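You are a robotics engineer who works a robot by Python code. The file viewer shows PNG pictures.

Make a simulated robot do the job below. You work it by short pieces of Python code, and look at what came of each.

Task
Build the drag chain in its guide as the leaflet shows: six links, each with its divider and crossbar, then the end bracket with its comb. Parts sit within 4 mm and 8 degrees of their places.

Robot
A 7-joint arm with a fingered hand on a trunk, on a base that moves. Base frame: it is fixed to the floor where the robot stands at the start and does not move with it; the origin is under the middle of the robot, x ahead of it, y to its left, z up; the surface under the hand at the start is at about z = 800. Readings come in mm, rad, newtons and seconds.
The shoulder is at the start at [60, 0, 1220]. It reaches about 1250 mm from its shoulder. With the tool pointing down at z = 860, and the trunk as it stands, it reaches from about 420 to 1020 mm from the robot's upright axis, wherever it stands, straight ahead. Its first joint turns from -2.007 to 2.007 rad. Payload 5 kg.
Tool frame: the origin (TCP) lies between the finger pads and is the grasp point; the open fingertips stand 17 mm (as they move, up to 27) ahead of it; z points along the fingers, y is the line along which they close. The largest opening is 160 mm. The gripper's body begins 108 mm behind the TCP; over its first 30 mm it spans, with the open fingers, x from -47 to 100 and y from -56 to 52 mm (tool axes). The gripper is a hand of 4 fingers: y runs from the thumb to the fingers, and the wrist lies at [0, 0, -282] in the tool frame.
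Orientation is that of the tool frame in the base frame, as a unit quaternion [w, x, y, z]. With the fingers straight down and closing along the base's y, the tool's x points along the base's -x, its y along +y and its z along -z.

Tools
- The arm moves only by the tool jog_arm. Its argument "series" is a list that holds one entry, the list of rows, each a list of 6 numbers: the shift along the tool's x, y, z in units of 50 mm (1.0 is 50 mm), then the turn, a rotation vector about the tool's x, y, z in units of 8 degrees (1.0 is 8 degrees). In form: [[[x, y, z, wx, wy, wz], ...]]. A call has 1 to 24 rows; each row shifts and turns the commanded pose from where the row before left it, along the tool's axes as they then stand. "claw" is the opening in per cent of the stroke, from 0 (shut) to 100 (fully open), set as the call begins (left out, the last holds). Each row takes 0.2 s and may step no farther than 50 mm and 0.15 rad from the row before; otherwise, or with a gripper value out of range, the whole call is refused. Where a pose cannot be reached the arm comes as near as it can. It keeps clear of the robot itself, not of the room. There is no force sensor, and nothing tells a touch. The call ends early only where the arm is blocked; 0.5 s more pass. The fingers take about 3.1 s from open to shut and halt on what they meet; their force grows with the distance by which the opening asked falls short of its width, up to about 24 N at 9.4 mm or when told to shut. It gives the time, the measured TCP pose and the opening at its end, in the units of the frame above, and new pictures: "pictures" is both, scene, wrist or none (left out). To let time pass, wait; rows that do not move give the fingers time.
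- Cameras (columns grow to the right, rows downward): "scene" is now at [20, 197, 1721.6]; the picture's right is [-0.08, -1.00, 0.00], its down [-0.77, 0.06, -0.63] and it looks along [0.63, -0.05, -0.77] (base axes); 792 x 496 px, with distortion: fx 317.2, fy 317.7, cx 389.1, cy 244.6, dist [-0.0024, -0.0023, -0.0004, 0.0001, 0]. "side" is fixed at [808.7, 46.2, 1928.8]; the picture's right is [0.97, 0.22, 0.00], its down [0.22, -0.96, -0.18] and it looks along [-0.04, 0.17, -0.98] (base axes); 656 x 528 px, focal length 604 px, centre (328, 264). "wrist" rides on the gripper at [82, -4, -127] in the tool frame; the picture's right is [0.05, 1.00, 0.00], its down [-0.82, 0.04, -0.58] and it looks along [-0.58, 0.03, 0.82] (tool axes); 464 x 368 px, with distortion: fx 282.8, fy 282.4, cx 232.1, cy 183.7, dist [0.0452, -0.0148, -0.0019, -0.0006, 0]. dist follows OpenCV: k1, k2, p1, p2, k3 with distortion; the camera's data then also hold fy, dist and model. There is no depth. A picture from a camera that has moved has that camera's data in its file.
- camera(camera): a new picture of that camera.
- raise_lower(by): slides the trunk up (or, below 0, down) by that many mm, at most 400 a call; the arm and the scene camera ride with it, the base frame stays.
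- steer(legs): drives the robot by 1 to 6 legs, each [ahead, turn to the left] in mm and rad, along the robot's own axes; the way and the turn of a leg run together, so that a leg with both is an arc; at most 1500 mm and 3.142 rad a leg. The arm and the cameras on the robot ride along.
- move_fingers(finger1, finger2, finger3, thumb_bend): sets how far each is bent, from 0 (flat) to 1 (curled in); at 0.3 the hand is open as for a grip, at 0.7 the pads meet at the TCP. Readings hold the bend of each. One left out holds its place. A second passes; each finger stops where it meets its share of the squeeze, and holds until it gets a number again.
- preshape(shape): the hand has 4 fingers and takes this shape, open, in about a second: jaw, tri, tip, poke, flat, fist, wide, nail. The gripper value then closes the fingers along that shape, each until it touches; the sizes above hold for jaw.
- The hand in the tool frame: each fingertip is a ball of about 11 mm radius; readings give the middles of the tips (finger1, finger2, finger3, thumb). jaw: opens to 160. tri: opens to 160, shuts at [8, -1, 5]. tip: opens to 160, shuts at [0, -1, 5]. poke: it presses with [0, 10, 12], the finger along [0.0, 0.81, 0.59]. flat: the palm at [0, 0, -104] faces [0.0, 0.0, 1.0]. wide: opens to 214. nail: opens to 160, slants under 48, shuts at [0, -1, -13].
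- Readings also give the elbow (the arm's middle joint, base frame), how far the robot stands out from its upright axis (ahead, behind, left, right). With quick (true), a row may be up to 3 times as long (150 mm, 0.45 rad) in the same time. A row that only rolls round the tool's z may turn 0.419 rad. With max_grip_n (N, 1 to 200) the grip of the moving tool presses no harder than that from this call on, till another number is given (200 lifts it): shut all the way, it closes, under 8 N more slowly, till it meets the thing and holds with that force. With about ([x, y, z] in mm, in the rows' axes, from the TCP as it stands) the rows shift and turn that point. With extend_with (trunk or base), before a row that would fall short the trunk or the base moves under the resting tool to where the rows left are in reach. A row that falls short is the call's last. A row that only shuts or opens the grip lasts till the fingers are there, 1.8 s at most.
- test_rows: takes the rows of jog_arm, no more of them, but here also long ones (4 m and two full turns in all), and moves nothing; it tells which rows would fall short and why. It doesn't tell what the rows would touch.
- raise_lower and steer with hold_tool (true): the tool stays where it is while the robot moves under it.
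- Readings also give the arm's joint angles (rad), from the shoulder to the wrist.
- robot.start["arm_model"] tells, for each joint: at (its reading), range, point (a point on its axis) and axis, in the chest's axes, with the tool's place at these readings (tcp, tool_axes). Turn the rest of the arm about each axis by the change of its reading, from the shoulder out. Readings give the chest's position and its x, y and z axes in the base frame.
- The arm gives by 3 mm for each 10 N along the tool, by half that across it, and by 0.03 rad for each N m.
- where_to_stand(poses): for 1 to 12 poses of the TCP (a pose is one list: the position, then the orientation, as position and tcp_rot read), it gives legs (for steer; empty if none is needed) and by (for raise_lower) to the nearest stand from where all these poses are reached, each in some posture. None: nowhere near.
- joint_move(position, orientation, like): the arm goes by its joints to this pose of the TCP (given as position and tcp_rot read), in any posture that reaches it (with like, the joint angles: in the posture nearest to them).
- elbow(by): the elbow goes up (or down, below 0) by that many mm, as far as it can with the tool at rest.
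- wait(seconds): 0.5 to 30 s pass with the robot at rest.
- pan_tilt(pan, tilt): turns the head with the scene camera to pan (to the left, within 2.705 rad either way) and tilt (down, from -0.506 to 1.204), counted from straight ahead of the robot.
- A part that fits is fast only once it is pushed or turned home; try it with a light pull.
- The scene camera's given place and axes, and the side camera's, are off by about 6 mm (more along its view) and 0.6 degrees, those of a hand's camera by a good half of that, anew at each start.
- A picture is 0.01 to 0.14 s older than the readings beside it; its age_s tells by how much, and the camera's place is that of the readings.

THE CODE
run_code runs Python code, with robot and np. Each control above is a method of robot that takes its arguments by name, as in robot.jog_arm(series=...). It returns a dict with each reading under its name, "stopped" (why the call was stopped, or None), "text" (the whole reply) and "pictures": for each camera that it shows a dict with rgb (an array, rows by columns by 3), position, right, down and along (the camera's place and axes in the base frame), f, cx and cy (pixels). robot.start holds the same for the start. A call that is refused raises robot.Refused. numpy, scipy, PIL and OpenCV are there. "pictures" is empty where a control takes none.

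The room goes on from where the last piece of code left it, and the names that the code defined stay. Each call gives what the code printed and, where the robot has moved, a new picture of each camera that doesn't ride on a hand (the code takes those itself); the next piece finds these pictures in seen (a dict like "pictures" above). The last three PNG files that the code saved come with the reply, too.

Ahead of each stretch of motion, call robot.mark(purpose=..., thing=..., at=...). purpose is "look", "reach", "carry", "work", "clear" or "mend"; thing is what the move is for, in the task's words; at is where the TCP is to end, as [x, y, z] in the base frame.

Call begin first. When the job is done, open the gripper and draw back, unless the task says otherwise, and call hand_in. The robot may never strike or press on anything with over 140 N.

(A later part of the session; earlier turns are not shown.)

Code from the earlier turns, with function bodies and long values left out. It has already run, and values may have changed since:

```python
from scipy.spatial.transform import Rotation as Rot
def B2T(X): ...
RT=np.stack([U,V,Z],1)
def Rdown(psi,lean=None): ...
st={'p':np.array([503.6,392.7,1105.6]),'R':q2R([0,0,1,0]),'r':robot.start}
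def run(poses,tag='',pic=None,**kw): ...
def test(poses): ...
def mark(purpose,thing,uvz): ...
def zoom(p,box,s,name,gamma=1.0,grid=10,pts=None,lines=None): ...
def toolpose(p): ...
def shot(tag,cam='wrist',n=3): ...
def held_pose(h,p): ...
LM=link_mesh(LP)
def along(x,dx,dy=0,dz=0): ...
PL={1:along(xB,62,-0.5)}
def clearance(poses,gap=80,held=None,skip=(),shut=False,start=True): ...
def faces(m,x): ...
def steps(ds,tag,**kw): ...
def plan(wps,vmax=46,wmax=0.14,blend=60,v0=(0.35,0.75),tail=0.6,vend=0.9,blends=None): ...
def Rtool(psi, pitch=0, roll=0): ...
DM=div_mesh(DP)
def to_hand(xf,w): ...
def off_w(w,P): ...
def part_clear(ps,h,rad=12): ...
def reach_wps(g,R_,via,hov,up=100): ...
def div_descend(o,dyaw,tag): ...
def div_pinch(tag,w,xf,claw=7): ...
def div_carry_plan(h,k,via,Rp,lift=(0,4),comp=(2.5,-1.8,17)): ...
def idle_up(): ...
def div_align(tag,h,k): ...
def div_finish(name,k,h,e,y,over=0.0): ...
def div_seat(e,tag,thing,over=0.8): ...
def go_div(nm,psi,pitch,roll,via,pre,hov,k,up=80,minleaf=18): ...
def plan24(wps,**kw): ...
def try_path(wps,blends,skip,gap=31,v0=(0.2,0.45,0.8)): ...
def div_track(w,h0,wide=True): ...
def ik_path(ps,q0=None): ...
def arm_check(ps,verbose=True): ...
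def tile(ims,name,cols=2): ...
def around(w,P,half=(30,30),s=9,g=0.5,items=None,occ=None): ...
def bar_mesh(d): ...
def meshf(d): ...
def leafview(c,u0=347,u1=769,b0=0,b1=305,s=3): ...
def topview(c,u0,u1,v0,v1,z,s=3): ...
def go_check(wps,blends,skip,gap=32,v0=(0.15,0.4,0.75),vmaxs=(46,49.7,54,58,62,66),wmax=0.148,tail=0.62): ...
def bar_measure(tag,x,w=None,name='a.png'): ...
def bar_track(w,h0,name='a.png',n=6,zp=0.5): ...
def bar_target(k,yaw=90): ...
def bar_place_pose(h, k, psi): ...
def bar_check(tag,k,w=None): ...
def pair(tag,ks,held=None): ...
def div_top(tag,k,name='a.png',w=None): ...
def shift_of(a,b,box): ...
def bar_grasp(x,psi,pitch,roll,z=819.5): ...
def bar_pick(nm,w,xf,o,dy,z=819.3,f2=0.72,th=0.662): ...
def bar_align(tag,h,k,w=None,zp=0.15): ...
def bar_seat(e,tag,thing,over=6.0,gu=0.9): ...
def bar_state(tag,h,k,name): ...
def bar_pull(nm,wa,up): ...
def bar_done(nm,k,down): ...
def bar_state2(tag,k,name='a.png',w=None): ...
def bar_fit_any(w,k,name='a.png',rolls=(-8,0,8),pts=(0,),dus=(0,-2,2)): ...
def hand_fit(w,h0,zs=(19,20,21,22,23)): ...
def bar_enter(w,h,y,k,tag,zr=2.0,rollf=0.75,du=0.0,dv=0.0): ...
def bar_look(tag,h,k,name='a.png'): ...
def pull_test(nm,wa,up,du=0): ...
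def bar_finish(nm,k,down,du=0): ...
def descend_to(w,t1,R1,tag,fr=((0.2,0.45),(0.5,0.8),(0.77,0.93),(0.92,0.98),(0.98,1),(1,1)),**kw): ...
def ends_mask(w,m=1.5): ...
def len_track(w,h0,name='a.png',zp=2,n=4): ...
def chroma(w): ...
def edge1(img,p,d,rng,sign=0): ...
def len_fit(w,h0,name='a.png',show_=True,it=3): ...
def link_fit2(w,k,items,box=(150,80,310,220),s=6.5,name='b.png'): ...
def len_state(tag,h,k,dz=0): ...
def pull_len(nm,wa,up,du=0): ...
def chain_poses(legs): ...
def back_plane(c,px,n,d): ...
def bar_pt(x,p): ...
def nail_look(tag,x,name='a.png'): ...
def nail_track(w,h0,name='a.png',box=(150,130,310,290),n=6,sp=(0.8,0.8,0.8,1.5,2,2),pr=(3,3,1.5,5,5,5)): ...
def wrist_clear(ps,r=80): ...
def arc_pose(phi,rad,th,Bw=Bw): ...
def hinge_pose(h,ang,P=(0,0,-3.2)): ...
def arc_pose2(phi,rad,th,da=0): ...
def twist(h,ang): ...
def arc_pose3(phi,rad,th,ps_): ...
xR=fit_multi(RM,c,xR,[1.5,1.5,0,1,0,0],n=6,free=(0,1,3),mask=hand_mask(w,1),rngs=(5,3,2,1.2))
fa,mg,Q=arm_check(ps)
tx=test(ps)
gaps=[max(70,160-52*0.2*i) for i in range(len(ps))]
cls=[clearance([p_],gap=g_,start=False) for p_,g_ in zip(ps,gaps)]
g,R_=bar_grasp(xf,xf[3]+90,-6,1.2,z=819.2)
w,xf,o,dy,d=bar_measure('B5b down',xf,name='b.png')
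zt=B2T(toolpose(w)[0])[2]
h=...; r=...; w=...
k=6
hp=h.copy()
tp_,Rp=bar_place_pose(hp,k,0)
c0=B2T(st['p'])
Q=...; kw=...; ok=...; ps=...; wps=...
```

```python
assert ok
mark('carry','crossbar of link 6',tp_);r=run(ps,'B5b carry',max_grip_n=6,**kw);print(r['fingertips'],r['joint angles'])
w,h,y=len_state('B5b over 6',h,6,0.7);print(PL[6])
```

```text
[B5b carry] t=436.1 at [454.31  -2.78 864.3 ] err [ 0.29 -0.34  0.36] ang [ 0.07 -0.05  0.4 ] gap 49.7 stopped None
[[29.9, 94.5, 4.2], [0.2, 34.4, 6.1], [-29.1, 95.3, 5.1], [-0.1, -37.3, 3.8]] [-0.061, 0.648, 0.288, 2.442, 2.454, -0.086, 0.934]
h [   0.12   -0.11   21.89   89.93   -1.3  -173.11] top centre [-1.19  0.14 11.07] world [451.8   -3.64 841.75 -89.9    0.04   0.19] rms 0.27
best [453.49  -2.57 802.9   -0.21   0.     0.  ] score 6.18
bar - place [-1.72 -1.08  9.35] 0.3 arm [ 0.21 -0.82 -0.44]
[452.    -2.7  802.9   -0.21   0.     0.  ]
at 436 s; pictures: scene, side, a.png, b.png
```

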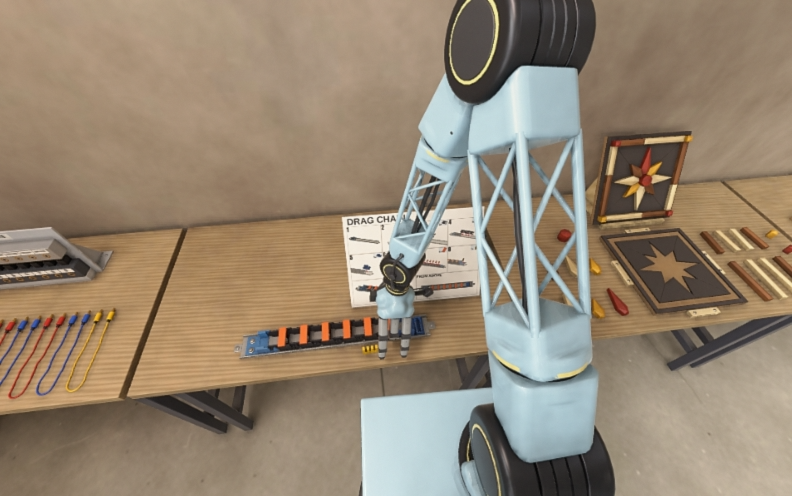

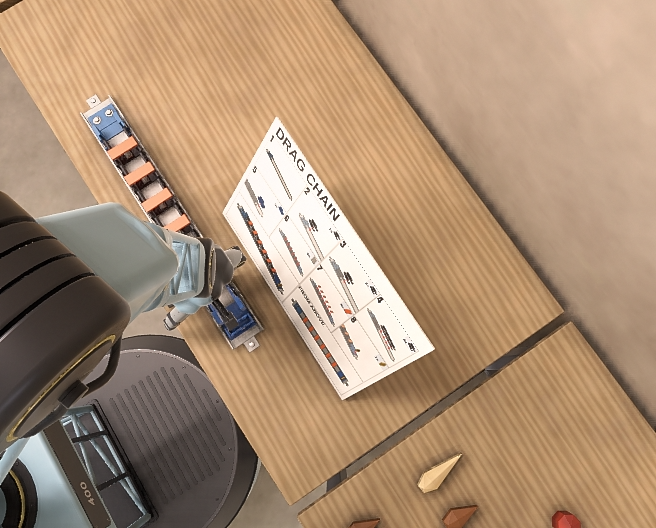

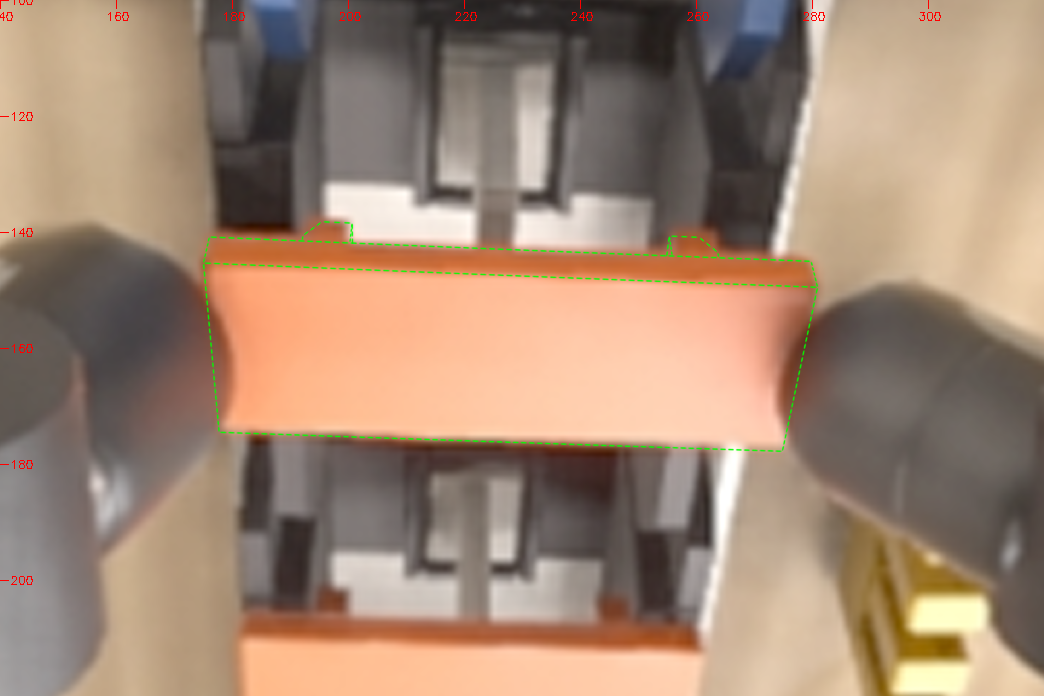

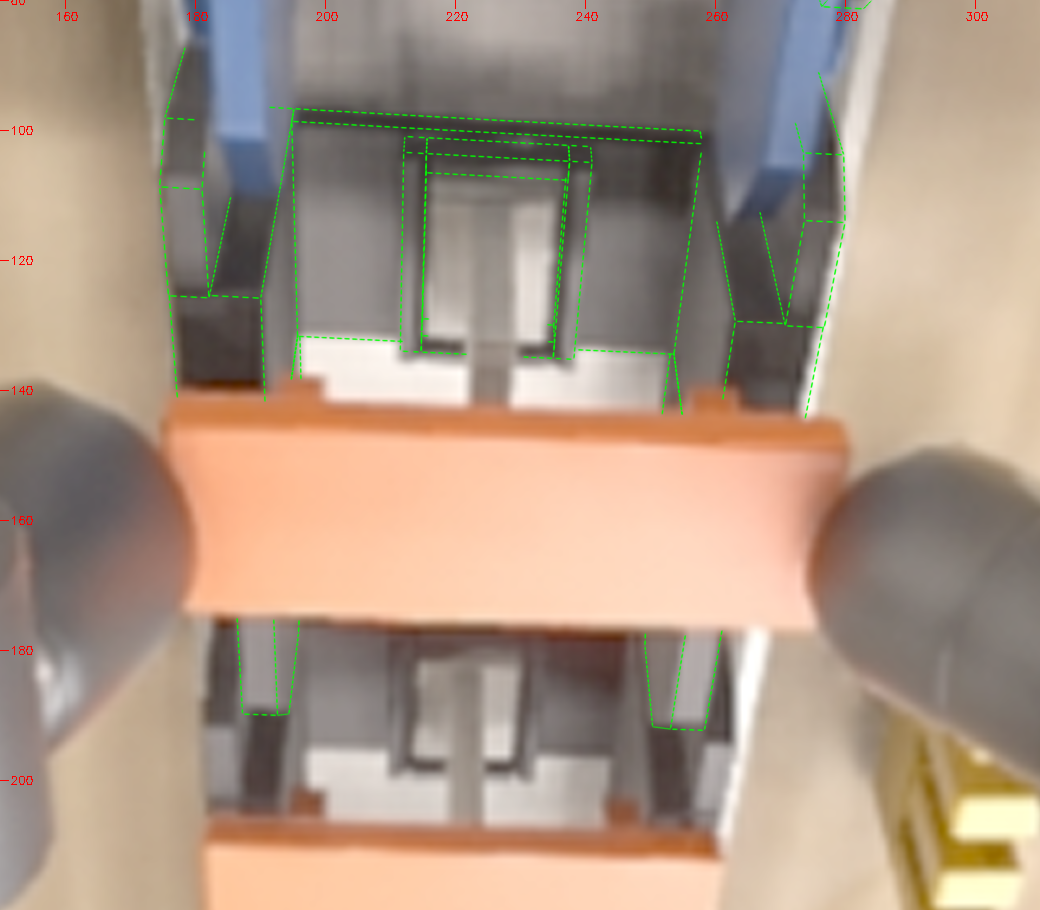

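```python
PL[6][:2]=y[:2]
t0,R0=toolpose(w);xl=held_pose(h,w);e=along(xl,0,0,8)[:3]-[0,0,8]-along(y,0,0,29.5)[:3]
mark('work','crossbar of link 6',B2T(st['p'])-e)
r=steps([(-e[0]*f,-e[1]*f*0.9,-dz) for dz,f in((0.6,0.6),(1.8,0.95),(3.6,1),(5.6,1),(7.0,1),(7.4,1))],'B5b enter');print(r['fingertips'])
w,h2,y=len_state('B5b entered',h,6,0.3)
```

```text
[B5b enter] t=437.7 at [454.98  -1.74 857.  ] err [-0.76 -0.27  0.46] ang [-0.07 -0.1  -0.21] gap 49.7 stopped None
[[29.9, 94.5, 4.2], [0.2, 34.4, 6.1], [-29.1, 95.3, 5.1], [-0.1, -37.3, 3.8]]
h [   0.1    -0.1    21.93   89.96   -1.31 -173.38] top centre [-1.16  0.15 11.11] world [452.62  -2.13 834.66 -90.44   0.02  -0.04] rms 0.28
best [453.26  -2.43 802.9   -0.29   0.     0.  ] score 6.20
bar - place [-0.64  0.3   2.26] -0.1 arm [-0.67 -0.29 -0.09]
at 438 s; pictures: scene, side, a.png, b.png
```

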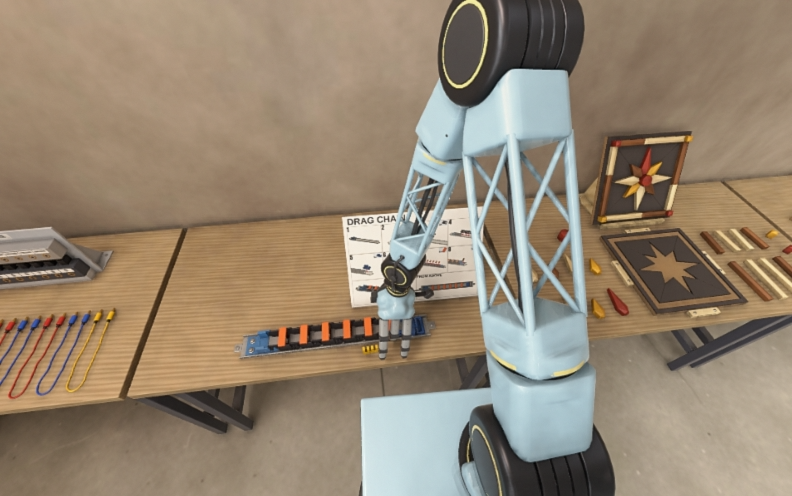

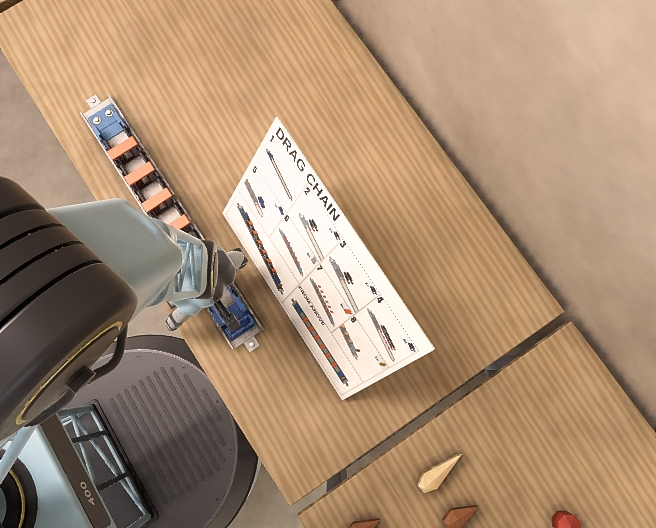

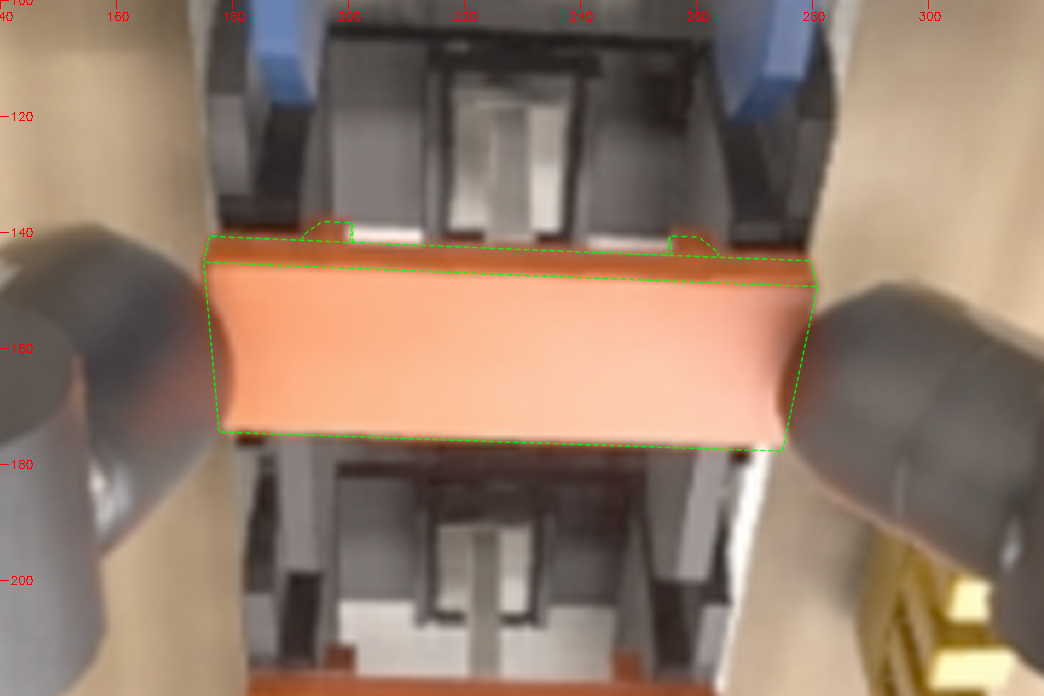

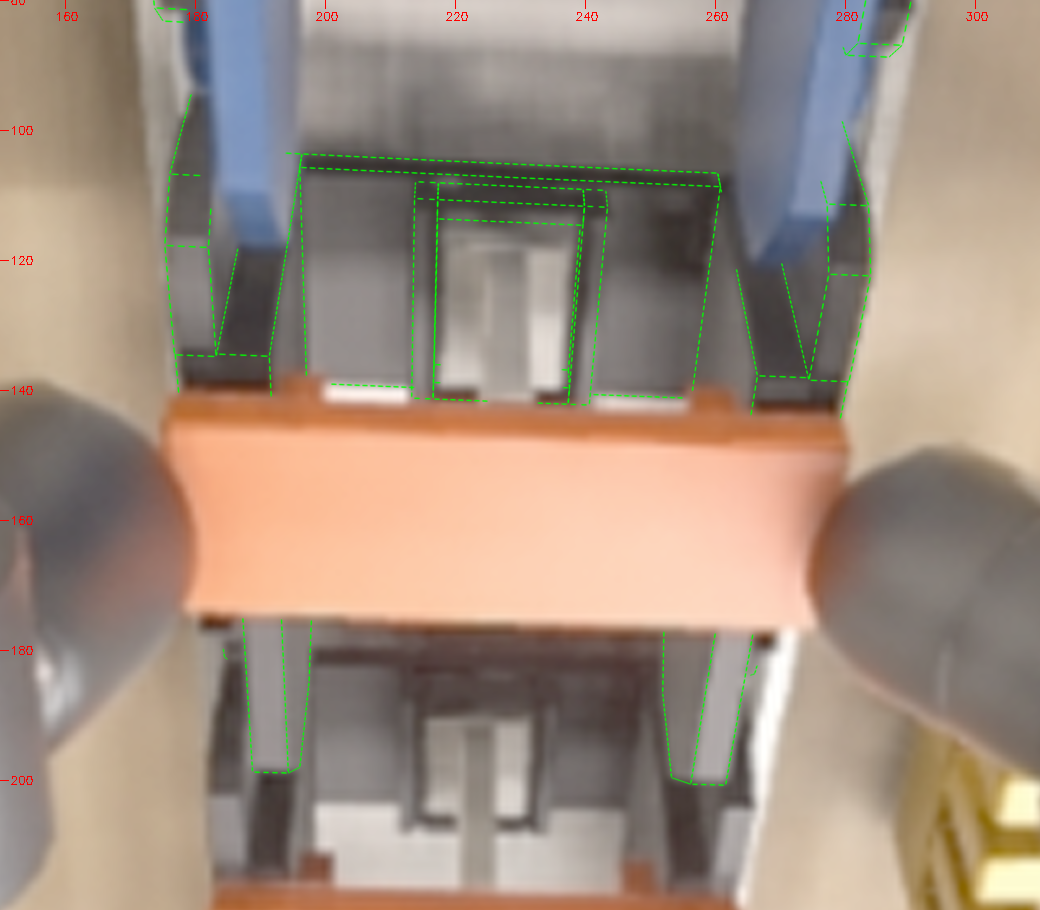

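```python
r=steps([(0.3,-0.1,-1.2),(0.5,-0.2,-3.2),(0.5,-0.2,-5.6),(0.5,-0.2,-7.4),(0.5,-0.2,-8.0)],'B5b press',max_grip_n=9);print(r['fingertips'])
wa,h3,y=len_state('B5b pressed',h2,6,-2.2)
```

```text
[B5b press] t=439.2 at [455.42  -1.19 851.3 ] err [-0.82  0.49  2.76] ang [ 0.2   0.14 -0.23] gap 51.0 stopped None
[[29.8, 102.2, -0.1], [0.2, 34.4, 6.1], [-30.5, 103.1, 0.3], [-0.1, -37.3, 3.8]]
h [  -0.24    0.11   20.33   90.25   -1.23 -173.1 ] top centre [-1.55  0.33  9.51] world [452.77  -2.61 831.48 -90.67   0.12   0.07] rms 0.32
best [453.73  -2.54 802.9   -0.22   0.     0.  ] score 6.01
bar - place [-0.96 -0.09 -0.92] -0.4 arm [-0.8  -0.47  3.09]
at 439 s; pictures: scene, side, a.png, b.png
```

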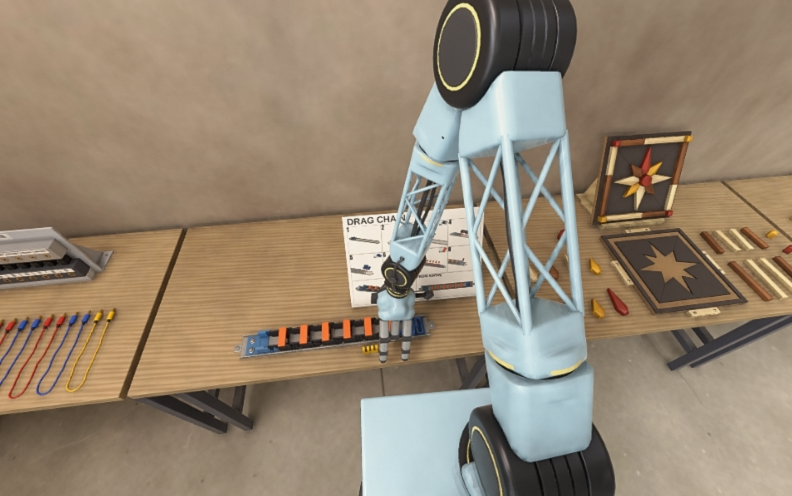

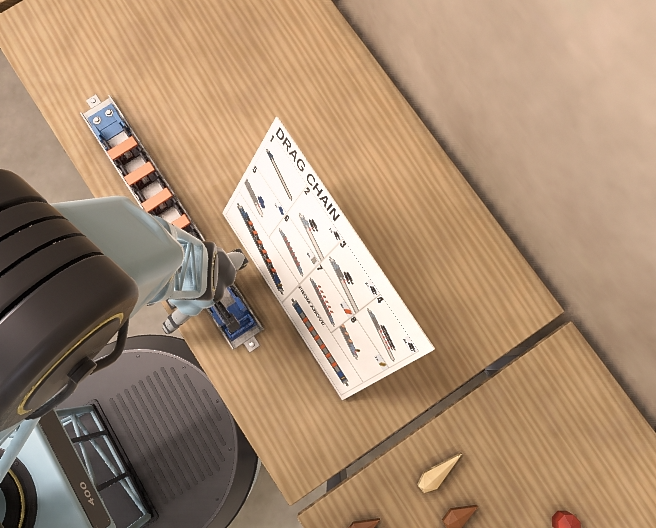

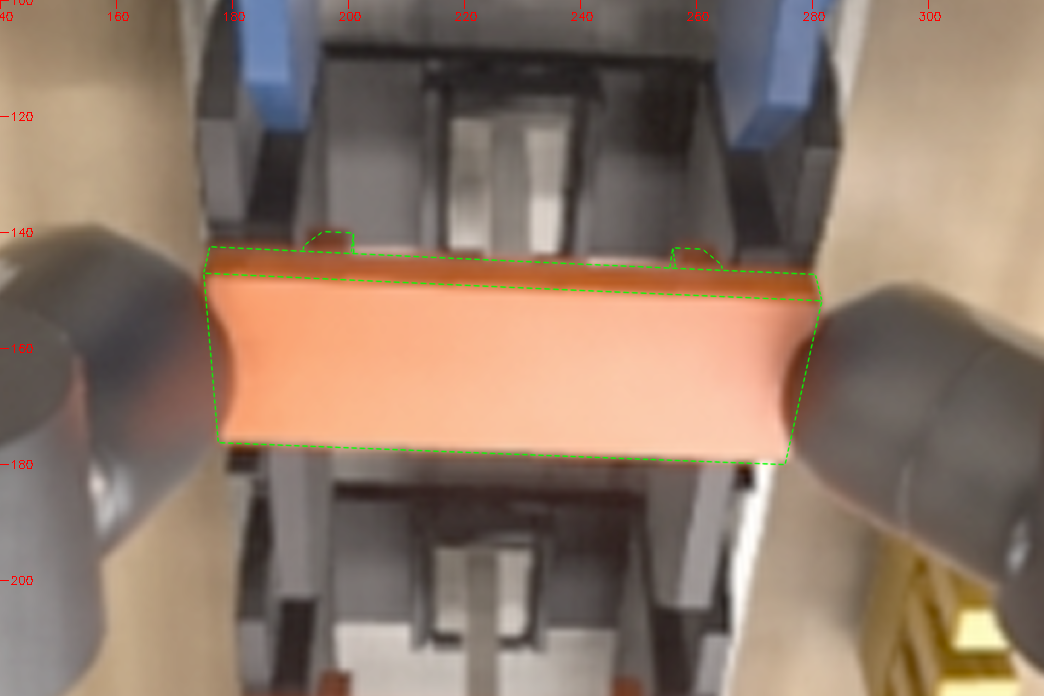

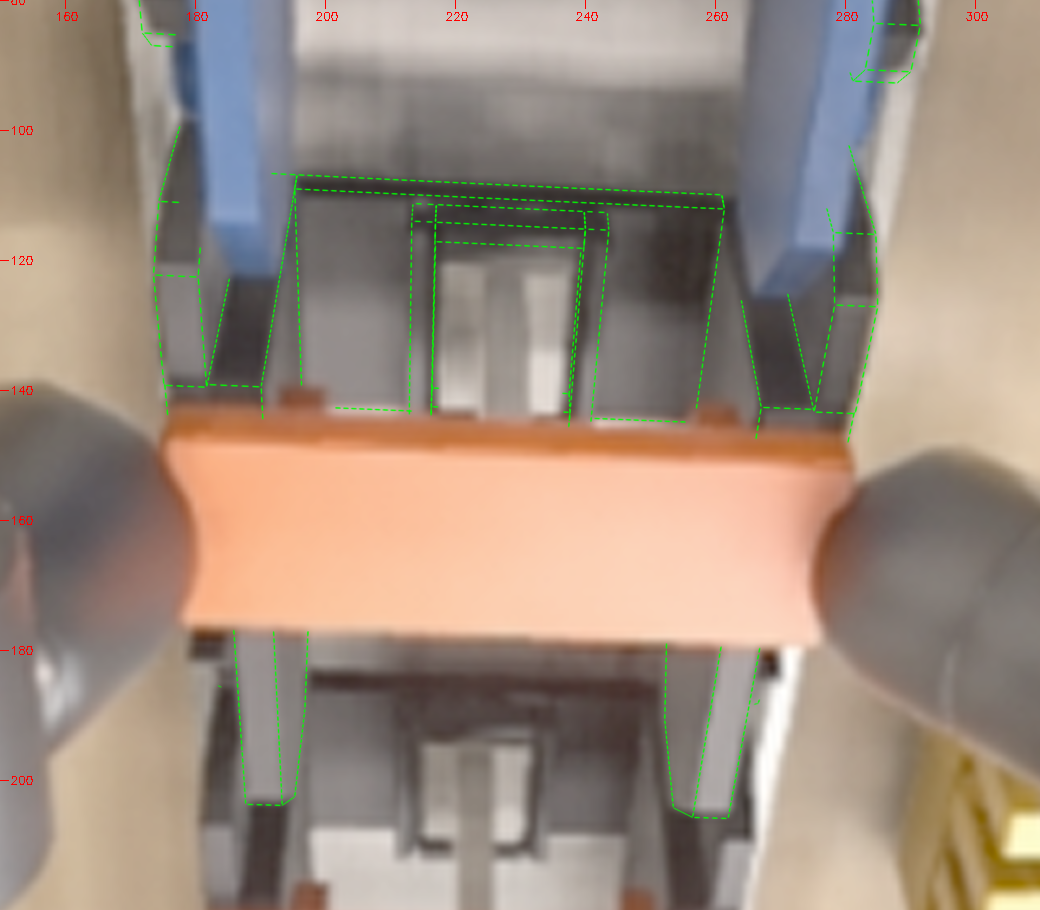

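```python
wb=pull_len('B5b',wa,7.8)
```

```text
[B5b pull] t=440.4 at [456.26  -3.69 855.7 ] err [ 0.02 -2.02 -0.64] ang [ 0.1   0.1  -0.22] gap 49.4 stopped None
hand rose 3.5 [[30.6, 104.7, 0.2], [0.3, 35.3, 6.5], [-30.6, 104.7, -1.0], [-0.1, -37.3, 3.8]]
bar lug L [ 0.96  0.4  -2.2 ]
bar lug R [ 0.98 -0.4  -3.  ]
link L [ 0.92  0.8  -2.4 ]
link R [ 0.96 -0.8  -2.6 ]
link far [ 0.95  0.2  -1.6 ]
link far R [ 0.92 -0.6  -2.6 ]
prev bar [ 0.98 -0.2  -3.6 ]
at 440 s; pictures: scene, side, b.png
```

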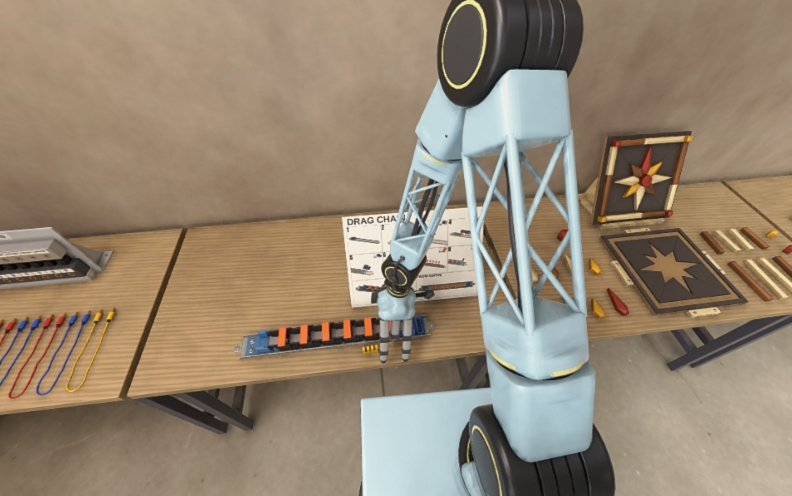

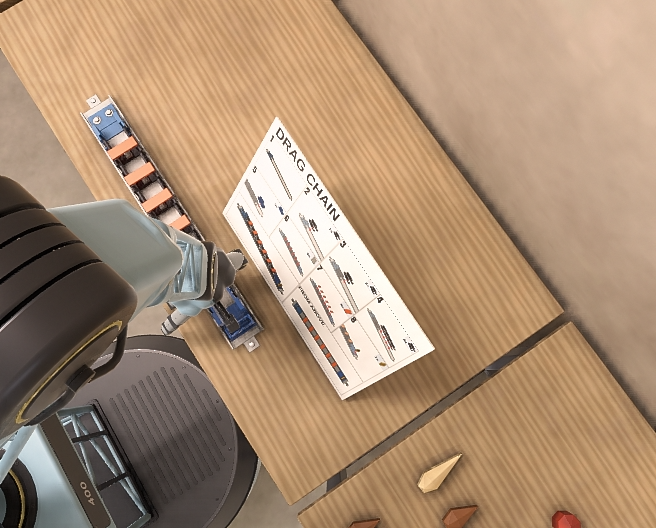

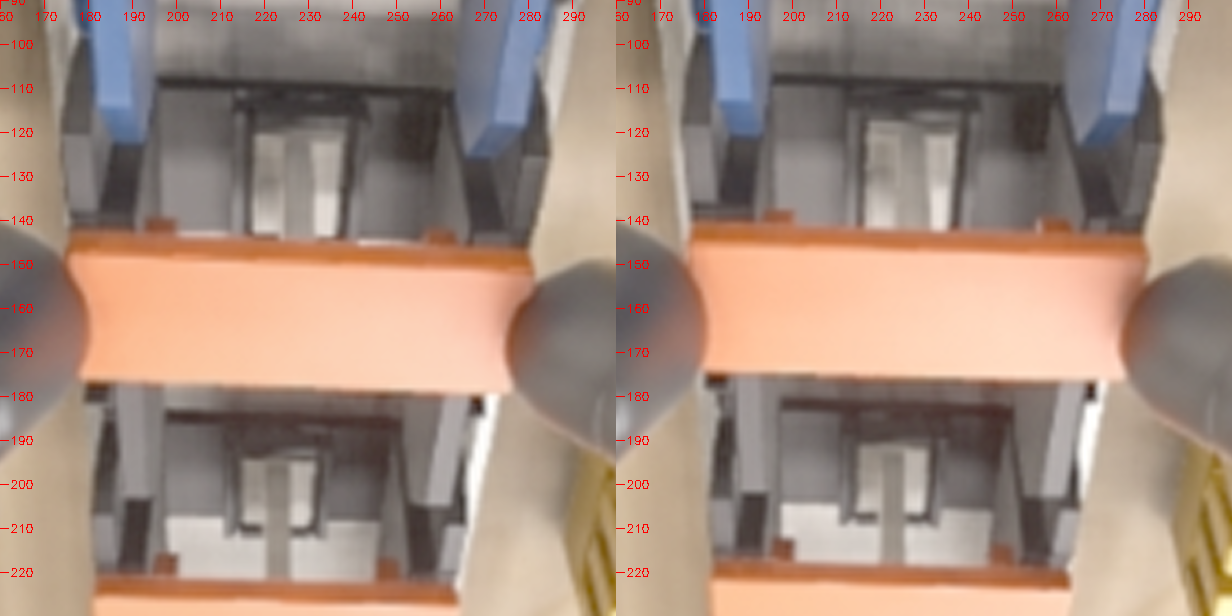

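```python
r=steps([(0,0.3,1.5),(0,0.4,2.3)],'B5b pull2');wc=shot('B5b pull2');print(r['fingertips'])
print('hand rose %.1f'%(B2T(toolpose(wc)[0])[2]-B2T(toolpose(wa)[0])[2]))
tile([zoom(a_,(160,90,300,230),4.4,None,0.55) for a_ in(wa,wc)],'b.png')
for n_,box in(('bar lug L',(188,136,204,150)),('bar lug R',(250,139,268,153)),('link L',(172,122,195,140)),('link R',(262,128,284,144)),('link far',(184,185,198,208)),('link far R',(252,185,266,210)),('prev bar',(180,212,270,232))): print(n_,shift_of(wa,wc,box))
```

```text
[B5b pull2] t=441.3 at [455.62  -3.88 859.9 ] err [-0.62 -2.61  1.26] ang [ 0.07 -0.16 -0.21] gap 42.3 stopped None
[[29.8, 107.8, -2.9], [0.0, 30.3, 6.6], [-30.2, 110.6, -3.0], [0.3, -33.7, 3.6]]
hand rose 7.4
bar lug L [ 0.9 -0.2 -7. ]
bar lug R [ 0.94 -2.4  -7.  ]
link L [ 0.95 -0.2  -7.  ]
link R [ 0.95 -2.8  -7.  ]
link far [ 0.84  0.2  -7.  ]
link far R [ 0.91 -2.4  -7.  ]
prev bar [ 0.91  0.2  -7.  ]
at 441 s; pictures: scene, side, b.png
```

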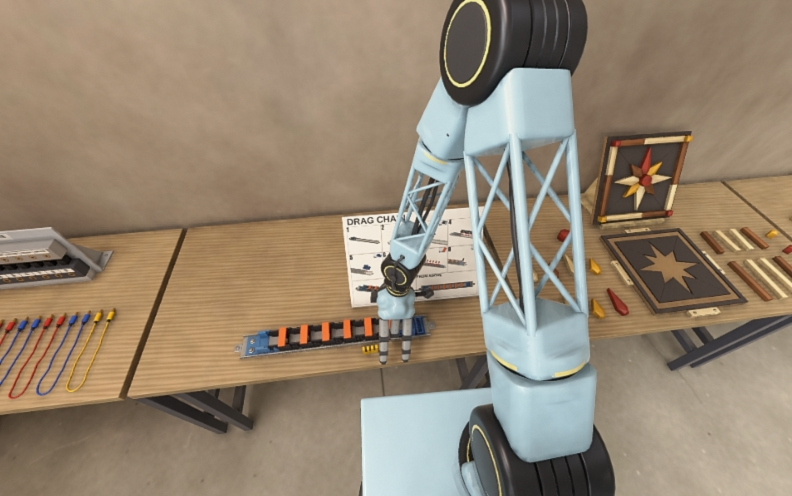

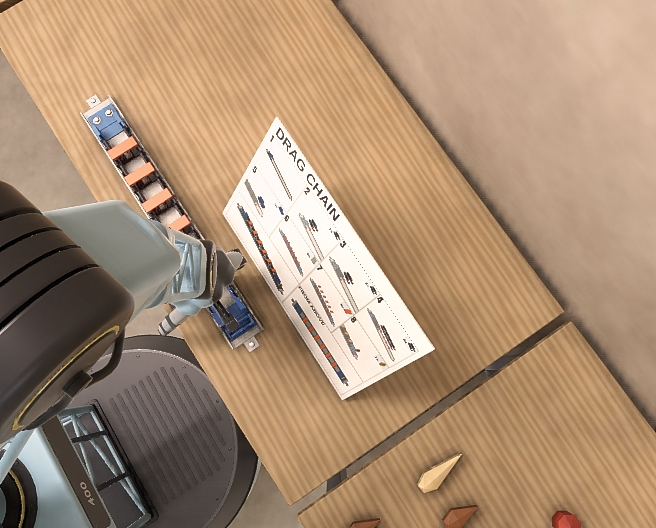

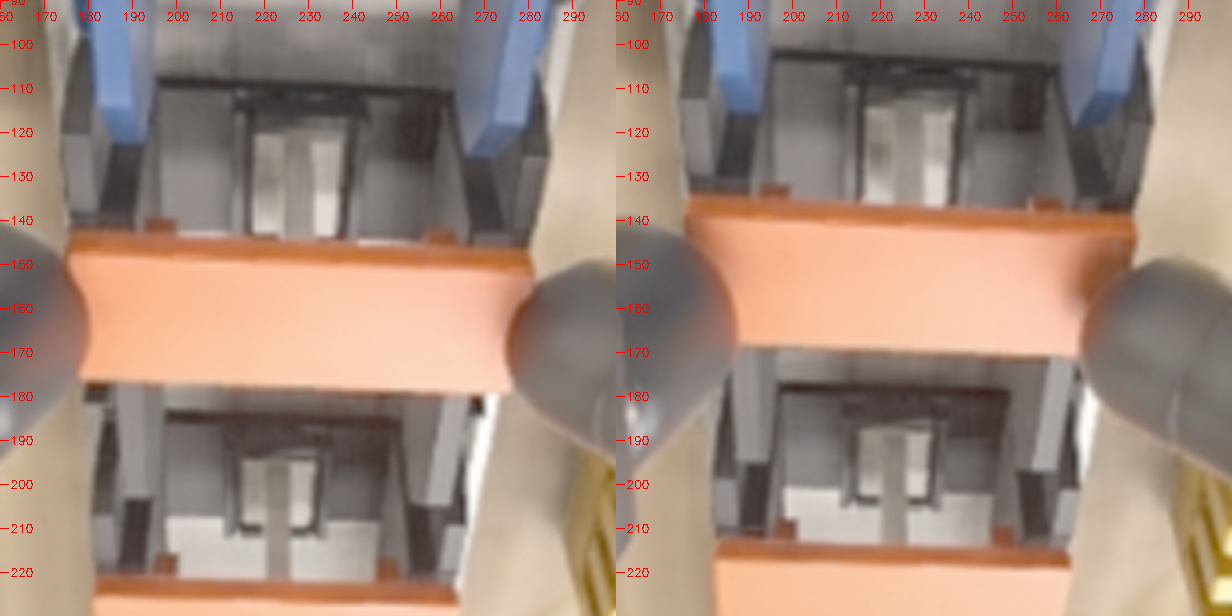

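```python
r=steps([(0,-0.2,-1.8),(0,-0.3,-3.2)],'B5b press2');print(r['fingertips'])
p0=st['p'].copy();z0=B2T(p0)[2]
r=run([(p0+RT@np.array(d,float),st['R']) for d in[(0,0,0.3),(0,0,0.3),(-0.3,-0.6,(850.3-z0)*0.5),(-0.4,-0.9,(850.3-z0)*0.9),(-0.4,-1.0,850.3-z0)]],'B5b retake',claw=40)
w,h3,y=len_state('B5b retake',to_hand(bar_target(6,-90),shot('tmp',n=1)),6,0);print('z',B2T(toolpose(w)[0]))
```

```text
[B5b press2] t=442.1 at [456.17  -4.32 859.5 ] err [-0.07 -2.75  4.06] ang [ 0.15 -0.   -0.01] gap 38.5 stopped None
[[29.9, 97.2, 3.2], [0.1, 27.2, 4.8], [-30.0, 98.7, 3.4], [0.2, -28.5, 2.0]]
[B5b retake] t=444.0 at [454.73  -2.79 849.3 ] err [-1.11 -0.22 -1.  ] ang [-0.    0.06 -0.11] gap 64.8 stopped None
h [  -0.3    -1.84   17.63   89.11   -1.22 -172.93] top centre [-1.64 -1.59  6.82] world [452.5   -2.14 832.23 -89.54   0.01   0.36] rms 0.45
best [452.96  -2.13 802.9    0.39   0.     0.  ] score 6.31
bar - place [-0.51 -0.01 -0.17] 0.1 arm [-0.99 -1.02 -0.56]
z [454.85  -3.6  849.74]
at 444 s; pictures: scene, side, a.png, b.png
```

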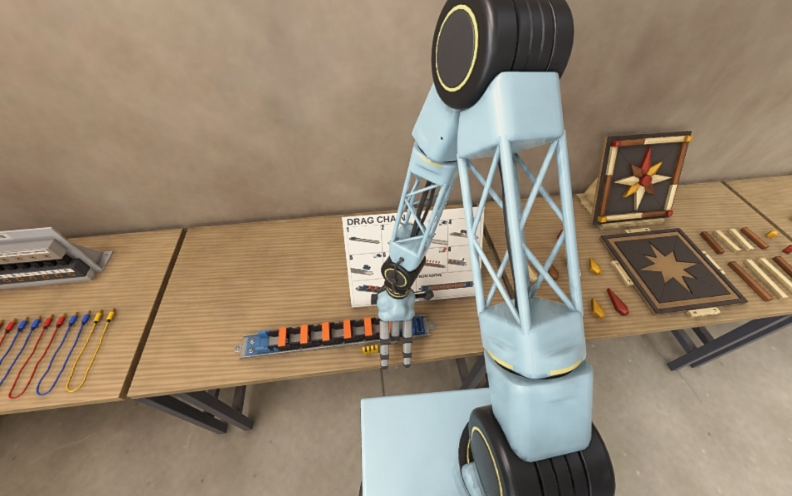

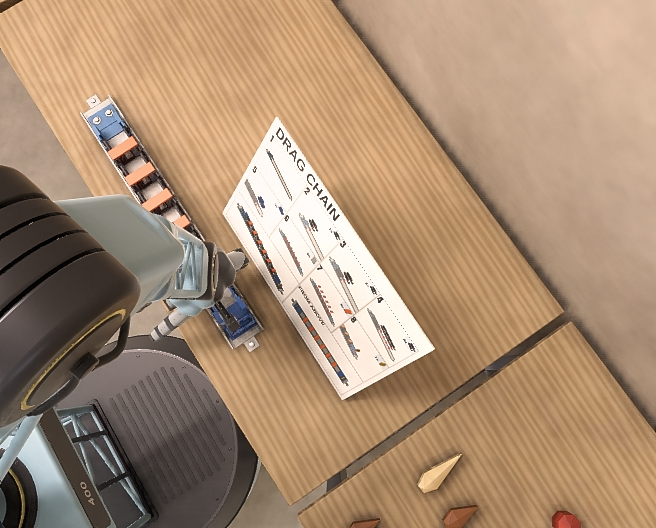

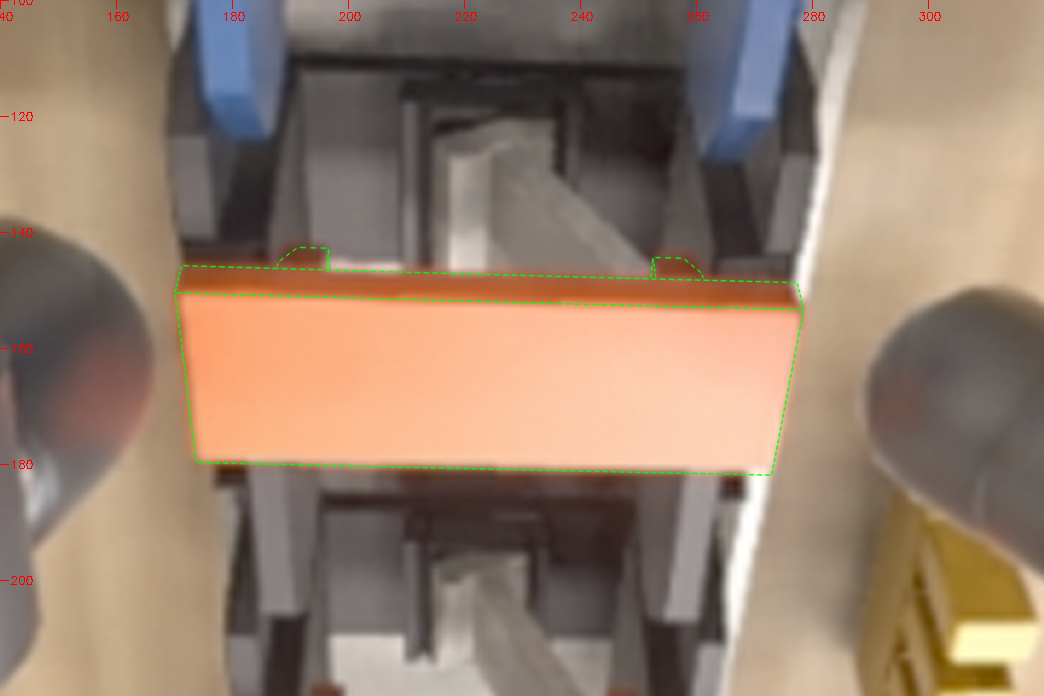

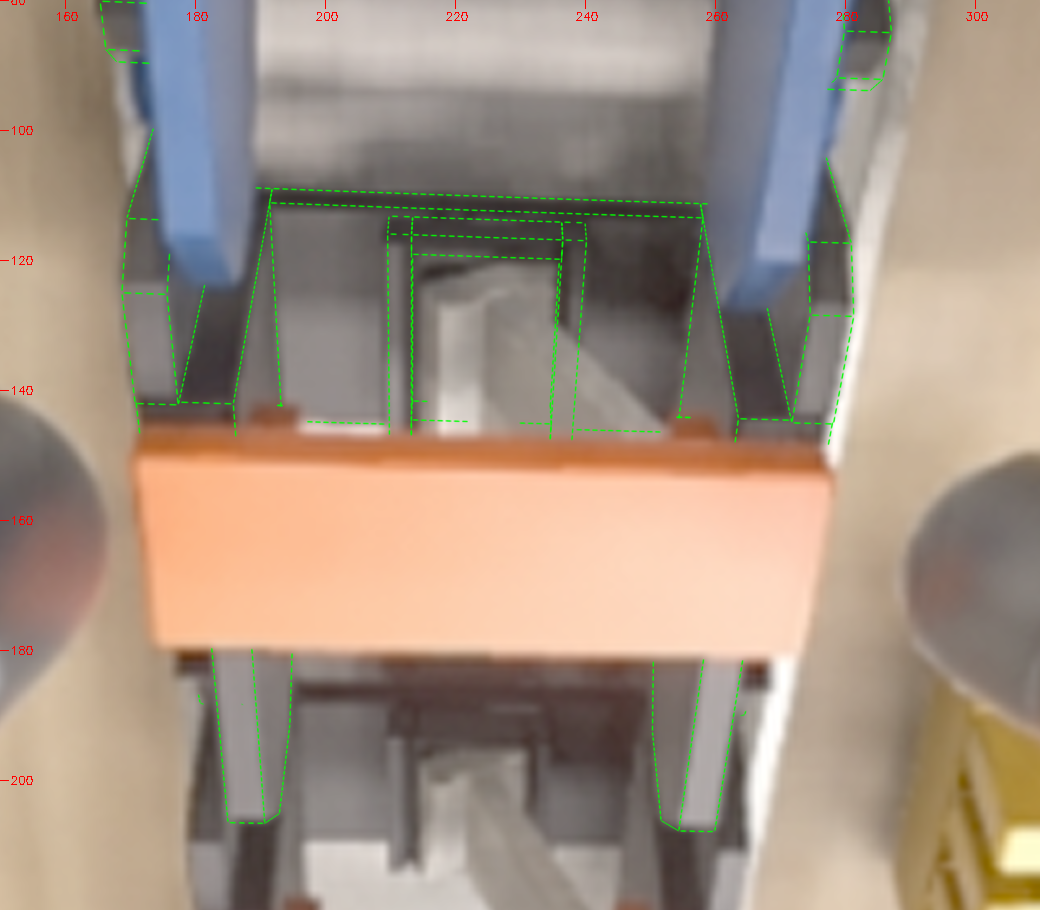

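```python
w=shot('tipped',n=6);wT=w;zoom(w,(150,70,310,300),4.8,'a.png',0.55)
zoom(w,(185,180,275,290),10,'b.png',0.55)
Vd=np.unique(faces(DM,np.zeros(6)).reshape(-1,3).round(2),axis=0);print(Vd)
Vl=np.unique(faces(LM,np.zeros(6)).reshape(-1,3).round(2),axis=0);print(Vl[Vl[:,1]>0])
sn=shot('scene tipped','scene',n=6);zoom(sn,(240,300,440,370),6.5,'c.png',0.6)
```

```text
[[-7.93 -6.    0.  ]
 [-7.93 -6.    4.1 ]
 [-7.93 -1.92  4.1 ]
 [-7.93 -1.92 30.45]
 [-7.93  1.92  4.1 ]
 [-7.93  1.92 30.45]
 [-7.93  6.    0.  ]
 [-7.93  6.    4.1 ]
 [ 7.93 -6.    0.  ]
 [ 7.93 -6.    4.1 ]
 [ 7.93 -1.92  4.1 ]
 [ 7.93 -1.92 30.45]
 [ 7.93  1.92  4.1 ]
 [ 7.93  1.92 30.45]
 [ 7.93  6.    0.  ]
 [ 7.93  6.    4.1 ]]
[[-46.74  20.26  11.23]
 [-46.74  20.26  24.99]
 [-46.74  23.81  11.23]
 [-46.74  23.81  24.99]
 [-36.41  20.26   0.  ]
 [-36.41  20.26  36.22]
 [-36.41  23.81   0.  ]
 [-36.41  23.81  36.22]
 [-36.2   23.81  17.8 ]
 [-36.2   27.93  17.8 ]
 [-35.53  23.81  15.3 ]
 [-35.53  23.81  20.3 ]
 [-35.53  27.93  15.3 ]
 [-35.53  27.93  20.3 ]
 [-33.7   23.81  13.47]
 [-33.7   23.81  22.13]
 [-33.7   27.93  13.47]
 [-33.7   27.93  22.13]
 [-31.2   23.81  12.8 ]
 [-31.2   23.81  22.8 ]
 [-31.2   27.93  12.8 ]
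 [-31.2   27.93  22.8 ]
 [-28.7   23.81  13.47]
 [-28.7   23.81  22.13]
 [-28.7   27.93  13.47]
 [-28.7   27.93  22.13]
 [-26.87  23.81  15.3 ]
 [-26.87  23.81  20.3 ]
 [-26.87  27.93  15.3 ]
 [-26.87  27.93  20.3 ]
 [-26.2   23.81  17.8 ]
 [-26.2   27.93  17.8 ]
 [-12.1   20.26   0.  ]
 [-12.1   20.26   2.8 ]
 [-12.1   20.26  36.22]
 [-12.1   23.81   0.  ]
 [-12.1   23.81  36.22]
 [-12.1   27.93   0.  ]
 [-12.1   27.93  36.22]
 [-11.2    7.     2.8 ]
 [-11.2    7.     6.19]
 [-11.2    9.2    2.8 ]
 [-11.2    9.2    6.19]
 [ -9.2    7.     2.8 ]
 [ -9.2    7.     6.19]
 [  9.2    7.     2.8 ]
 [  9.2    7.     6.19]
 [ 11.2    7.     2.8 ]
 [ 11.2    7.     6.19]
 [ 11.2    9.2    2.8 ]
 [ 11.2    9.2    6.19]
 [ 12.1   20.26   0.  ]
 [ 12.1   20.26   2.8 ]
 [ 12.1   20.26  36.22]
 [ 12.1   24.55   0.  ]
 [ 12.1   24.55  36.61]
 [ 12.1   27.93   0.  ]
 [ 12.1   27.93  36.22]
 [ 12.1   27.93  36.61]
 [ 22.02  24.55  36.61]
 [ 22.02  27.93  36.61]
 [ 25.44  24.55   0.  ]
 [ 25.44  24.55  13.06]
 [ 25.44  24.55  31.48]
 [ 25.44  27.93   0.  ]
 [ 25.44  27.93  13.06]
 [ 25.44  27.93  31.48]
 [ 36.41  24.55   0.  ]
 [ 36.41  27.93   0.  ]
 [ 36.44  24.55   0.  ]
 [ 36.44  24.55  13.06]
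 [ 36.44  24.55  28.54]
 [ 36.44  27.93   0.  ]
 [ 36.44  27.93  13.06]
 [ 36.44  27.93  28.54]
 [ 38.84  24.55  31.96]
 [ 38.84  27.93  31.96]
 [ 42.28  24.55  31.96]
 [ 42.28  27.93  31.96]
 [ 46.52  24.55  11.23]
 [ 46.52  24.55  22.95]
 [ 46.52  27.93  11.23]
 [ 46.52  27.93  22.95]]
at 444 s; pictures: a.png, b.png, c.png
```

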